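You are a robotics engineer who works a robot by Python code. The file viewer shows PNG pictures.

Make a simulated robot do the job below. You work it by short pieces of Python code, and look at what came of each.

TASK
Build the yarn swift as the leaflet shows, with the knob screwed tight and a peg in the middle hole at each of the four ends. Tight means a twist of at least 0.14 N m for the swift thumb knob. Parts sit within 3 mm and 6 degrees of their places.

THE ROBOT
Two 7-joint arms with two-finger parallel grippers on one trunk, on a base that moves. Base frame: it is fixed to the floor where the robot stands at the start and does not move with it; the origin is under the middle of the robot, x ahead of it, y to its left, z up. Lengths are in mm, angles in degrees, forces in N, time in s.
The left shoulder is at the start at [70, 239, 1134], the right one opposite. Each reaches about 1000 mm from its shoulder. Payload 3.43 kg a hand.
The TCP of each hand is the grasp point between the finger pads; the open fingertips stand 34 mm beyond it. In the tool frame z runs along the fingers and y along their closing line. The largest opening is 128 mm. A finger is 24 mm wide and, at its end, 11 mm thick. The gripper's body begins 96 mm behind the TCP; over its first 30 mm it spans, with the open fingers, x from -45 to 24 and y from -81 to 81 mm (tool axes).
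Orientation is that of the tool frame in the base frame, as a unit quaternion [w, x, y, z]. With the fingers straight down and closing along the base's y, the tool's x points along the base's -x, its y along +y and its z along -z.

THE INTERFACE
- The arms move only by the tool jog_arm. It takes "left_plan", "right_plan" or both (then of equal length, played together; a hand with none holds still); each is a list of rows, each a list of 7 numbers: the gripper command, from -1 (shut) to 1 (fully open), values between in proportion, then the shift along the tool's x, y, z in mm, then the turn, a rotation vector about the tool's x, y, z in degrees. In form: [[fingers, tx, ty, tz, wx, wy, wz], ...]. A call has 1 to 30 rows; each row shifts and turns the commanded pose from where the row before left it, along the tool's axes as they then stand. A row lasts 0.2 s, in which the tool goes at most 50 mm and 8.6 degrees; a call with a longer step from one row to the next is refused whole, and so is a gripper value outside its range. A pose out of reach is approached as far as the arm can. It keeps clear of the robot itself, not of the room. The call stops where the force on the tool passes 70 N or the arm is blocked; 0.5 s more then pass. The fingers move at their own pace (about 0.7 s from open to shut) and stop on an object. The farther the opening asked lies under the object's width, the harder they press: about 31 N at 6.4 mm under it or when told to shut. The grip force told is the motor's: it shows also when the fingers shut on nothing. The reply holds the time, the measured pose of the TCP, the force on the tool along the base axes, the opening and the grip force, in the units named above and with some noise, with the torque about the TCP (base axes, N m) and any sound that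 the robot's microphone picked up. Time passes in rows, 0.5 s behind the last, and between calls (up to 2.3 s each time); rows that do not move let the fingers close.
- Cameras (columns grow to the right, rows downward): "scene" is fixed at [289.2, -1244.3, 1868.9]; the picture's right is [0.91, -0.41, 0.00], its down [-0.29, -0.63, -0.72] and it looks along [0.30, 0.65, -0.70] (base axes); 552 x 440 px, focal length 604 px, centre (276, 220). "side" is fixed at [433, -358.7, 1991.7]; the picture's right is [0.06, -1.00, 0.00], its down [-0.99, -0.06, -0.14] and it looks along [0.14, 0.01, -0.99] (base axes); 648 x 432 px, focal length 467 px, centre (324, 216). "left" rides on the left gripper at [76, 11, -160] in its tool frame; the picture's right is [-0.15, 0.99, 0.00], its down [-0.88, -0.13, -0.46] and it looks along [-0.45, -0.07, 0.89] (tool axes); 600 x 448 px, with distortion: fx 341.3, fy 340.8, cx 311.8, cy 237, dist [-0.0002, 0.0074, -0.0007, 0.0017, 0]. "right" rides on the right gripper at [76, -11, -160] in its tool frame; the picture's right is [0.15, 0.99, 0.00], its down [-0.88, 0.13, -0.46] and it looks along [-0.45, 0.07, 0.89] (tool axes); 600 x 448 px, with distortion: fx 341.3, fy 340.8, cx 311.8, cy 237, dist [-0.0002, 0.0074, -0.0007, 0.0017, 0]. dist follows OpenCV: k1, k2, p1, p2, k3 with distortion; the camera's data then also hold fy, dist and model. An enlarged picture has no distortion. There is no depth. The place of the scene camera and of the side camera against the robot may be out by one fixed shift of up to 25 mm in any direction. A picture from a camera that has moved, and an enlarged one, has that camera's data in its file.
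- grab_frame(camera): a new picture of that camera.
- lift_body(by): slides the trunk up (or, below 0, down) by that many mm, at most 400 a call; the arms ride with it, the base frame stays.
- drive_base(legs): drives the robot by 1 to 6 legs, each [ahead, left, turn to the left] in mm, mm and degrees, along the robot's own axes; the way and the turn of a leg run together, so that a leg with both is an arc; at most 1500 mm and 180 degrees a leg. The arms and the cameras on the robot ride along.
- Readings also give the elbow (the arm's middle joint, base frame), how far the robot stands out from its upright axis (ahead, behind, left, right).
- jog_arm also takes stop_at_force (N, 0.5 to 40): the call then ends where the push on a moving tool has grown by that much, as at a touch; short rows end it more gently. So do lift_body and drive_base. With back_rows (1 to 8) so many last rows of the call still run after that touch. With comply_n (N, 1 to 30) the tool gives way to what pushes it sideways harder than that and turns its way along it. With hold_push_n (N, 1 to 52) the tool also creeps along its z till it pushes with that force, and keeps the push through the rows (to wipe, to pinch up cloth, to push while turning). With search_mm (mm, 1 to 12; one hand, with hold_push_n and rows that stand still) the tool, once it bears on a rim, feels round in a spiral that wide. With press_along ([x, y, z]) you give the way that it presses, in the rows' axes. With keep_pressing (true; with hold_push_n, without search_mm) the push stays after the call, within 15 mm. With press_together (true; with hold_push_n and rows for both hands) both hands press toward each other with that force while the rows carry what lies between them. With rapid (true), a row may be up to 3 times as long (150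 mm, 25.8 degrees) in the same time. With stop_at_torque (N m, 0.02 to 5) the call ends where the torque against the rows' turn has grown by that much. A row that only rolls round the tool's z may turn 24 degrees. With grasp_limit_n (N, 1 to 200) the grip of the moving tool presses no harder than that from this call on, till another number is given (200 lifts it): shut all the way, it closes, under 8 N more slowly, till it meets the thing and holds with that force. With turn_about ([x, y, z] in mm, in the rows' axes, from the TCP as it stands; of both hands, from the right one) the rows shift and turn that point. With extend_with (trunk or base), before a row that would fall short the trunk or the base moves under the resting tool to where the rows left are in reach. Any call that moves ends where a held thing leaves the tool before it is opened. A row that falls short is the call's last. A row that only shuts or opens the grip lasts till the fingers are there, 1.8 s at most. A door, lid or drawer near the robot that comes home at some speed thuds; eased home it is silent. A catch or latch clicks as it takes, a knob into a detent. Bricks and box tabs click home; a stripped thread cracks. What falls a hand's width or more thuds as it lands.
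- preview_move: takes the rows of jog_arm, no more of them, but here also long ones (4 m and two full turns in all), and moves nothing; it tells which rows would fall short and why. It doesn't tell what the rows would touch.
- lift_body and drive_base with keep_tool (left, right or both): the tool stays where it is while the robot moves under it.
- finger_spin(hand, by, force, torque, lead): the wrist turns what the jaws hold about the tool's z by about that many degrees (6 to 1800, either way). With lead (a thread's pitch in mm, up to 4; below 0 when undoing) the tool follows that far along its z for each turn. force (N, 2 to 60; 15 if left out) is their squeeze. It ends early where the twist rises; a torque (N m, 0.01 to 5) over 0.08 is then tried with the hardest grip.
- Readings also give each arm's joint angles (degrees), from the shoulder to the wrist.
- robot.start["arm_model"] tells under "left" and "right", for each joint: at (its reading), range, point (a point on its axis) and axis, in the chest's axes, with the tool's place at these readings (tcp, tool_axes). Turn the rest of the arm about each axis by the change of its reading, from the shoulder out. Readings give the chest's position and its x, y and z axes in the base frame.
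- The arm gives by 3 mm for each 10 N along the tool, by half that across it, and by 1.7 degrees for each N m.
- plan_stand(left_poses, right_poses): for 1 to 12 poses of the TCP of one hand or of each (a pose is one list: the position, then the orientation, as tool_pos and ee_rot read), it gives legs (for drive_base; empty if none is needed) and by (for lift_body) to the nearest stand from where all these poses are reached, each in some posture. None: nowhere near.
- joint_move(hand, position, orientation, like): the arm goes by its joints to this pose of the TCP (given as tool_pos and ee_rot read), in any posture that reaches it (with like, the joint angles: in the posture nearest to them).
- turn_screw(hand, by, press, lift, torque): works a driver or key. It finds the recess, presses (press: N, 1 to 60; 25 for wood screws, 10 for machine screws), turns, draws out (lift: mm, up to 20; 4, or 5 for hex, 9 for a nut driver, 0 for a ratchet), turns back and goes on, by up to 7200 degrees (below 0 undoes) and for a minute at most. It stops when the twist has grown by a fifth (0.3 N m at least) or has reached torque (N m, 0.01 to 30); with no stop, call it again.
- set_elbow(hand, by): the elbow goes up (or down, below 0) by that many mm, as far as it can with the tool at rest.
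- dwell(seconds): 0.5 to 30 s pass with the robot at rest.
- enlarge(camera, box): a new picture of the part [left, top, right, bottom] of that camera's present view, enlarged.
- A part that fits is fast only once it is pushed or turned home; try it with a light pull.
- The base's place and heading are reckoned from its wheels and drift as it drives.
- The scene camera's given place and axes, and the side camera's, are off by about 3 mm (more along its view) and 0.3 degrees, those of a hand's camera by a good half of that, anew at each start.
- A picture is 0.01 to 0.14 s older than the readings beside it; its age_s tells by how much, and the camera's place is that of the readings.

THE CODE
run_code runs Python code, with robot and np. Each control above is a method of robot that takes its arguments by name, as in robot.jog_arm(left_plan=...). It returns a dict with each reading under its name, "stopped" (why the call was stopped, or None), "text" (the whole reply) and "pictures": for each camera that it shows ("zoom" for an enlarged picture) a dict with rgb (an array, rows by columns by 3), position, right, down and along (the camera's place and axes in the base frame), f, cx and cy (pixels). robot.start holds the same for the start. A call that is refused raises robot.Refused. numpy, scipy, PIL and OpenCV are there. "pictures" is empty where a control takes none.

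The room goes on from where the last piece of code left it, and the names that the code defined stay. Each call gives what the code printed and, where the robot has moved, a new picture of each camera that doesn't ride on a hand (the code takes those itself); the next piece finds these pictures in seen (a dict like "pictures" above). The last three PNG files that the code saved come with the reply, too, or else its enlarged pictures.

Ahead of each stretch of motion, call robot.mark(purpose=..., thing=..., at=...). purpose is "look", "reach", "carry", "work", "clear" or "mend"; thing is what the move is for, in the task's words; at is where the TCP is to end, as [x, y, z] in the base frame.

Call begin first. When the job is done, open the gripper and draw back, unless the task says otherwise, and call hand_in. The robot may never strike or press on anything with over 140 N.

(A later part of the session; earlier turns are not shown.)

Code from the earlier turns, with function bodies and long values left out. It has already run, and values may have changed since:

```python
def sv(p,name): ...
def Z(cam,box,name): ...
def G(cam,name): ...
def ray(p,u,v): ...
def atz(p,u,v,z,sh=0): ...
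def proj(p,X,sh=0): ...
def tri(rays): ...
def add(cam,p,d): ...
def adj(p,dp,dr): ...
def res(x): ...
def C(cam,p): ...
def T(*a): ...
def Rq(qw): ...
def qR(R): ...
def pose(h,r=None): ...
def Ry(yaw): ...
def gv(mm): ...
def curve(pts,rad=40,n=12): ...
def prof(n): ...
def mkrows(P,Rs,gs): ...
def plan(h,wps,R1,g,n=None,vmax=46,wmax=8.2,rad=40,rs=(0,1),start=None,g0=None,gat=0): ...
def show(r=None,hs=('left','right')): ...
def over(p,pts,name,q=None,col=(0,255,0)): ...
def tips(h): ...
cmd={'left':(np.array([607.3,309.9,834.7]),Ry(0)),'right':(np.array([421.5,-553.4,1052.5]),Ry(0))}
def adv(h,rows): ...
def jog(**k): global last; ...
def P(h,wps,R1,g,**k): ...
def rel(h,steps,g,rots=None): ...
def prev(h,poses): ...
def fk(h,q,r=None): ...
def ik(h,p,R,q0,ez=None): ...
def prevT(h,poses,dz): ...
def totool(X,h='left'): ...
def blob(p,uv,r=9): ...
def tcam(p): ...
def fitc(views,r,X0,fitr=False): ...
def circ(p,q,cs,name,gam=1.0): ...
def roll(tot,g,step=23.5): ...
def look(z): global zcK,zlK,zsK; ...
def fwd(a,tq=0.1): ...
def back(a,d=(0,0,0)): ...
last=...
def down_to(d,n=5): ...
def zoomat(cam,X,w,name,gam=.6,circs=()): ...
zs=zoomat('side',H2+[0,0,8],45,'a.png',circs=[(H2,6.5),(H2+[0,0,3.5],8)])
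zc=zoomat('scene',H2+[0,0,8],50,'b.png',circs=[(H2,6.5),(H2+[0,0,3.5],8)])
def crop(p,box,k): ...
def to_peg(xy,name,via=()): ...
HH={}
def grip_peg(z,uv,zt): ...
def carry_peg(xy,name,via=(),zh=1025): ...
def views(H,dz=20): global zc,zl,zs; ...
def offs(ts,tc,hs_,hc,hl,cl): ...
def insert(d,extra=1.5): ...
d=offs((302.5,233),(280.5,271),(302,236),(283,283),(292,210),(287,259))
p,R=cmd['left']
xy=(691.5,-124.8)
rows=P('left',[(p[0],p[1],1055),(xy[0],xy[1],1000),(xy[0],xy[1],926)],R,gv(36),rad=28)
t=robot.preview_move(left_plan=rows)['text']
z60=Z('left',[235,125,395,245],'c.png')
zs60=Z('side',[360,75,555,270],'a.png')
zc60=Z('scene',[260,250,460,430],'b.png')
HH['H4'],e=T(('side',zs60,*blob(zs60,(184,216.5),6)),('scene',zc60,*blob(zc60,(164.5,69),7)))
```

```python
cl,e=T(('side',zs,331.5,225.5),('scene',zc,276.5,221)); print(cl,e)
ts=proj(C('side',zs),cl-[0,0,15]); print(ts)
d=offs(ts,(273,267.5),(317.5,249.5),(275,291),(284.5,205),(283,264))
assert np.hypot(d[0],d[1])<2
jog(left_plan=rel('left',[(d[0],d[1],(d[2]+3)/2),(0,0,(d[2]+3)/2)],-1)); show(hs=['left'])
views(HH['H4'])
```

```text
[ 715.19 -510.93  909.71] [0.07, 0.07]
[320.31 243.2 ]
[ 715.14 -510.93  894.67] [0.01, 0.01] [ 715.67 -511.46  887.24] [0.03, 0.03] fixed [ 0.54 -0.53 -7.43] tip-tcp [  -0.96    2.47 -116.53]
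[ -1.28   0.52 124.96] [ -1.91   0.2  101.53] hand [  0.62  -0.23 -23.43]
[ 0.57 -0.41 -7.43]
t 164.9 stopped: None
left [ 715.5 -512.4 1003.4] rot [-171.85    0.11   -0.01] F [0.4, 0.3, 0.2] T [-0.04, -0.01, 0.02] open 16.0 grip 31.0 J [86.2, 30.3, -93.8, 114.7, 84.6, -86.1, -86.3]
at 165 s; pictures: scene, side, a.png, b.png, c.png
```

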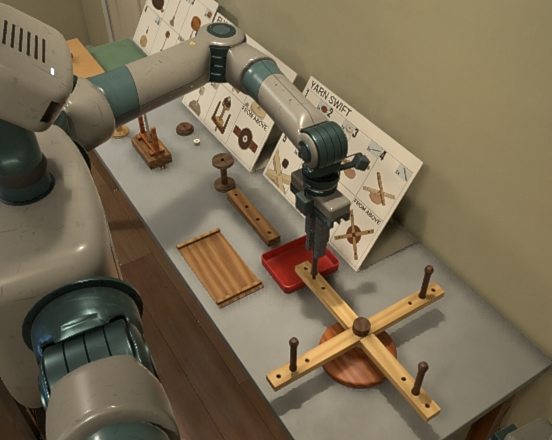

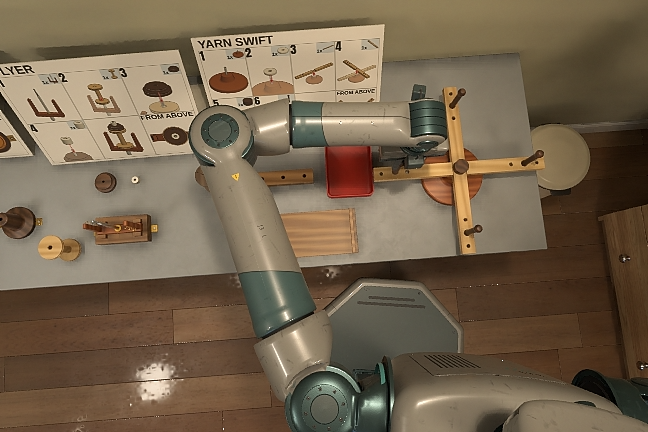

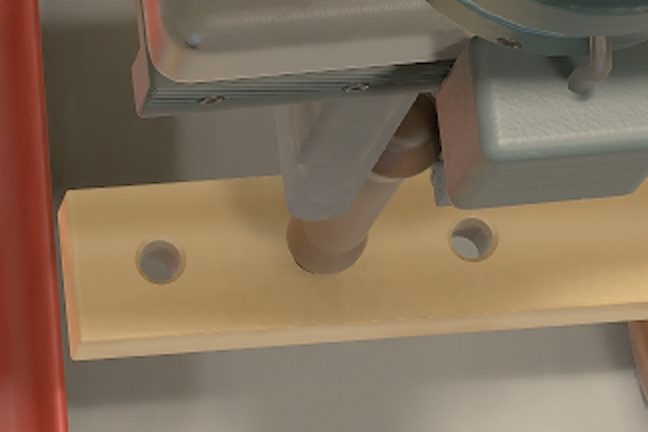

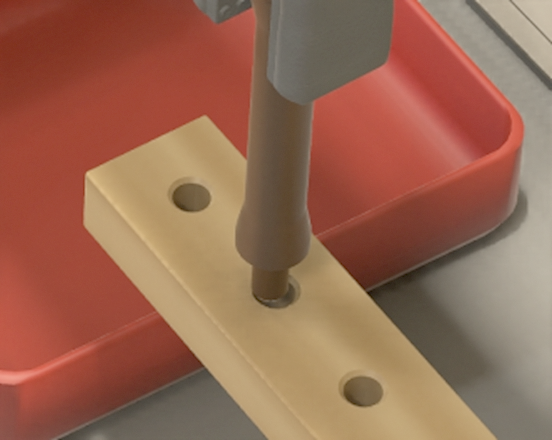

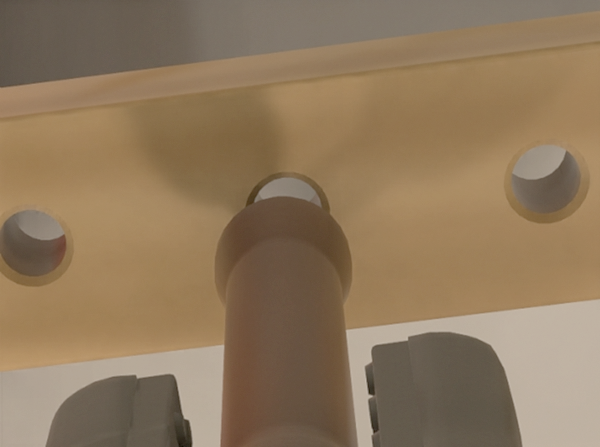

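```python
cl,e=T(('side',zs,326.5,234.5),('scene',zc,273,239.5)); print(cl,e)
ts=proj(C('side',zs),cl-[0,0,15])
d=offs(ts,(269.5,286),(317.5,249.5),(275,291),(288,212.5),(283,264))
assert np.hypot(d[0],d[1])<2.2
insert(d); views(HH['H4'])
```

```text
[ 714.73 -510.82  903.86] [0.03, 0.03]
[ 714.66 -510.82  888.74] [0.02, 0.02] [ 715.67 -511.46  887.24] [0.03, 0.03] fixed [ 1.01 -0.63 -1.5 ] tip-tcp [  -0.84    1.58 -114.66]
[ -0.16   1.1  117.16] [-1.35  0.28 99.66] hand [  1.26  -0.65 -17.5 ]
[ 1.11 -0.64 -1.5 ]
t 166.7 stopped: None
left [ 718.4 -514.2  987.4] rot [-171.85    0.12    0.11] F [-0.3, -0.1, 1.1] T [-0.02, -0.01, -0.01] open 16.0 grip 30.8 J [84.6, 30.0, -94.6, 113.8, 82.8, -85.2, -86.7]
at 167 s; pictures: scene, side, a.png, b.png, c.png
```

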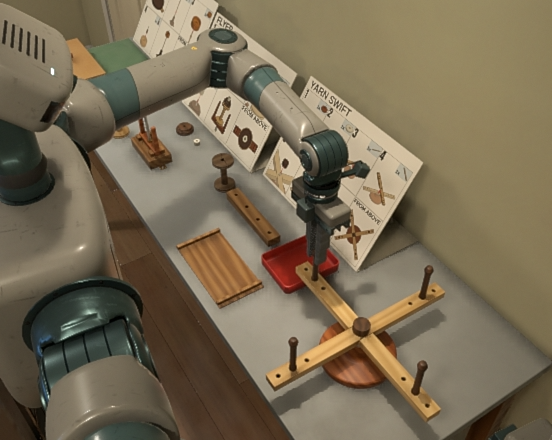

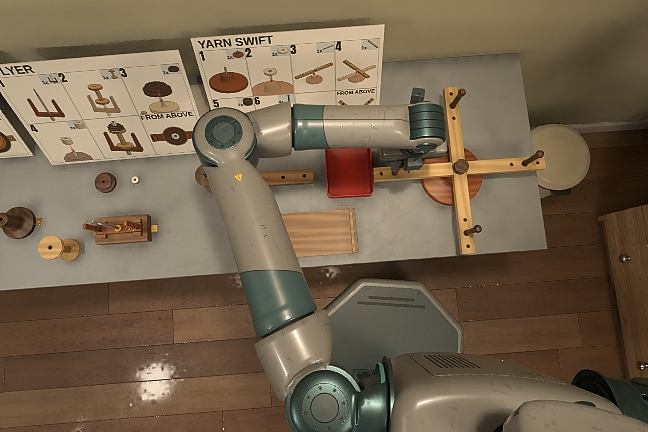

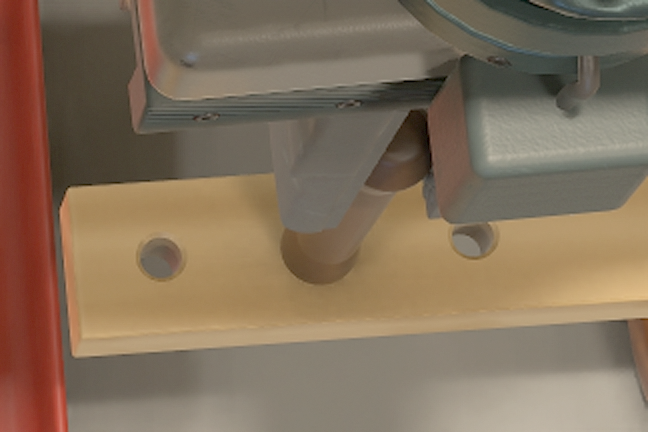

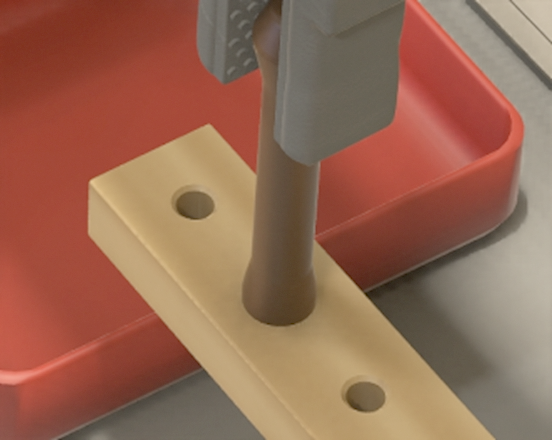

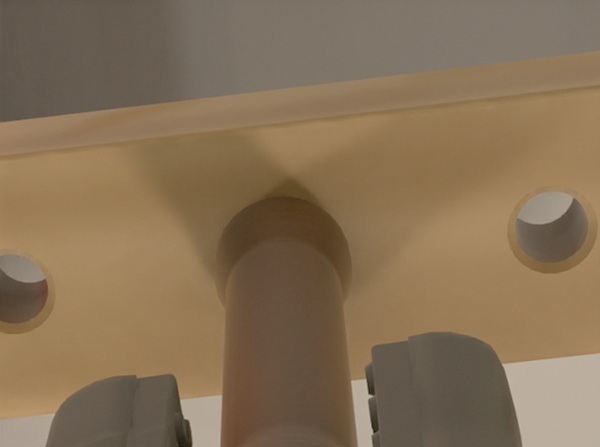

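```python
robot.mark(purpose='clear',thing='fourth peg',at=[660,-360,1100])
jog(left_plan=[[gv(44),0,0,0,0,0,0]])
p,R=cmd['left']
rows=P('left',[(p[0],p[1],1075),(660,-360,1100)],R,1,rad=35,g0=gv(44),gat=.3)
t=robot.preview_move(left_plan=rows)['text']; print(len(rows),t); assert t.startswith('every')
jog(left_plan=rows); show()
zs70=Z('side',[350,78,570,262],'a.png'); zc70=Z('scene',[255,235,465,425],'b.png'); zc71=Z('scene',[335,308,390,352],'c.png'); circ(zc71,zc71,[],'c.png',.6)
```

```text
9 every row is in reach
t 170.2 stopped: None
left [ 662.5 -360.6 1100.5] rot [-171.74    0.1    -0.24] F [-0.3, -0.2, 0.4] T [-0.04, -0.02, -0.03] open 127.8 grip 0.1 J [94.6, 53.8, -88.2, 129.4, 95.5, -92.4, -95.2]
right [  605.7 -1158.   1211.9] rot [-0.8   0.11  0.12] F [-0.2, 0.0, 0.4] T [0.01, -0.02, -0.02] open 127.8 grip 0.1 J [3.9, 107.3, 4.9, 111.3, 109.4, -91.7, 21.8]
at 170 s; pictures: scene, side, a.png, b.png, c.png
```

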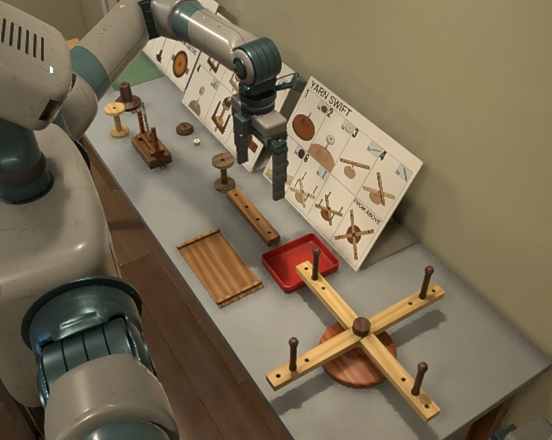

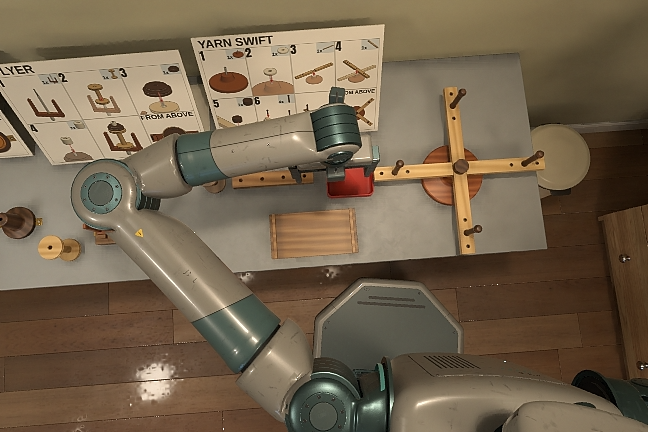

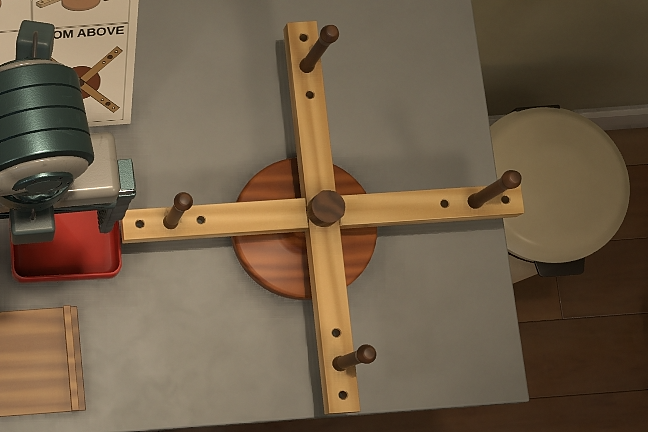

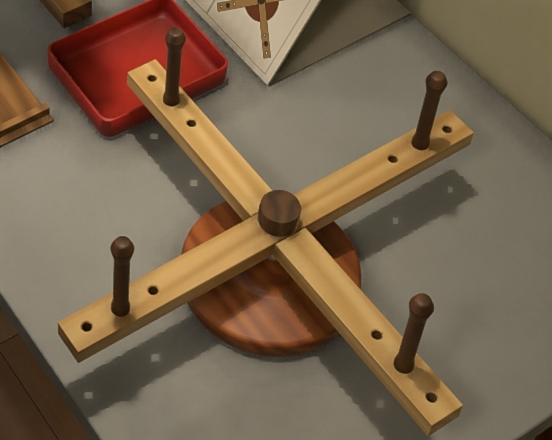

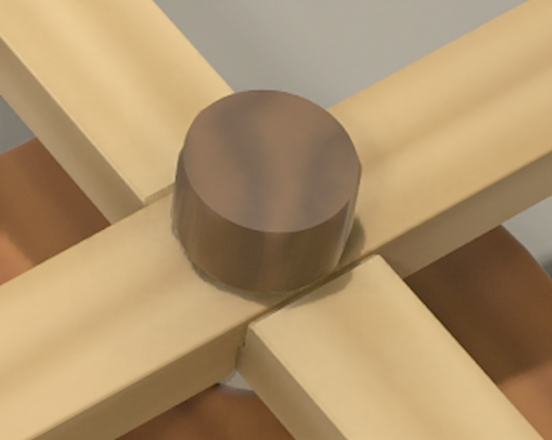

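```python
D={'left':[((140,224),(151.5,78)),((201,219.5),(191.5,123)),((183.5,201),(175.5,38))],
'far':[((303.5,37.5),(446,129)),((310,94.5),(392.5,159)),((329.5,34),(436,82))],
'near':[((343,395),(87,326.5)),((336,332.5),(153,290)),((366.5,354),(122,248.5))],
'right':[((505.5,199.5),(431.5,397)),((444.5,204),(377,334.5)),((511,179.5),(421,306))]}
M={}
for n,(a,b,h) in D.items():
    A=T(('side',zs70,*blob(zs70,a[0],6)),('scene',zc70,*blob(zc70,a[1],7)))[0]; B=T(('side',zs70,*blob(zs70,b[0],6)),('scene',zc70,*blob(zc70,b[1],7)))[0]
    Hd=T(('side',zs70,*h[0]),('scene',zc70,*h[1]))[0]; m=(A+B)/2; M[n]=m; v=Hd-m
    print(n,m,v,'lean',round(np.degrees(np.arctan2(np.hypot(v[0],v[1]),v[2])),1))
u=M['left']-M['right']; w=M['far']-M['near']; print('cross angle',np.degrees(np.arccos(u@w/np.linalg.norm(u)/np.linalg.norm(w))))
zs71=Z('side',[438,152,483,182],'a.png')
K2=np.array([736.9,-670.7,909.0])
circ(zs71,C('side',zs71),[(K2,17)],'a.png',.6); circ(zc71,C('scene',zc71),[(K2,17),(K2-[0,0,20],17.5)],'c.png',.6)
print(T(('side',zs70,328,206.5),('scene',zc71,271.5,160.5)))
```

```text
left [ 716.65 -511.2   886.4 ] [ 0.03 -0.58 84.85] lean 0.4
far [ 895.78 -650.52  886.76] [-0.07 -0.1  84.17] lean 0.1
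near [ 577.42 -690.28  887.46] [-0.04 -0.42 84.18] lean 0.3
right [ 757.27 -829.28  886.7 ] [-0.25 -0.06 84.69] lean 0.2
cross angle 90.15939033341579
(array([ 737.23, -670.21,  908.07]), [0.32, 0.32])
at 170 s; pictures: a.png, c.png
```

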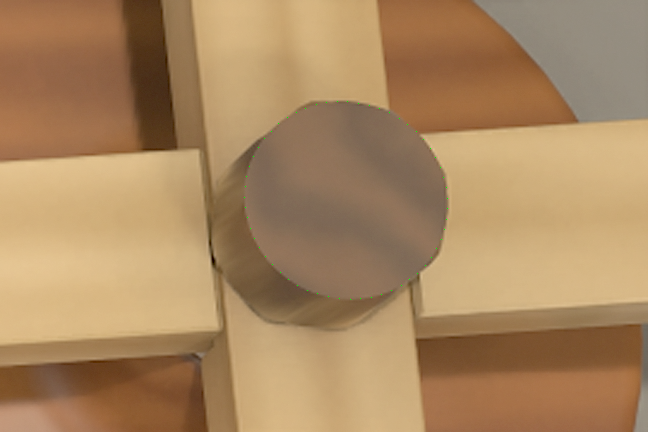

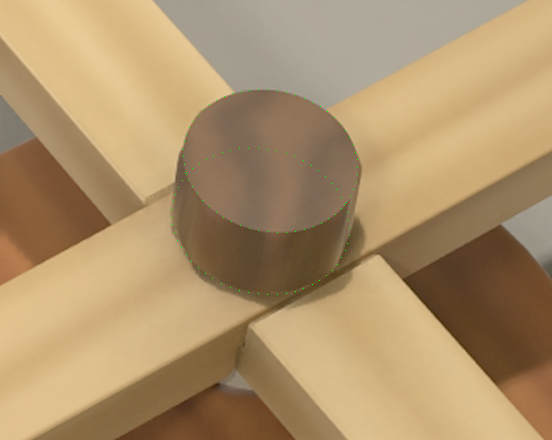

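Request:
hand_in()

```text
Handed in.
```

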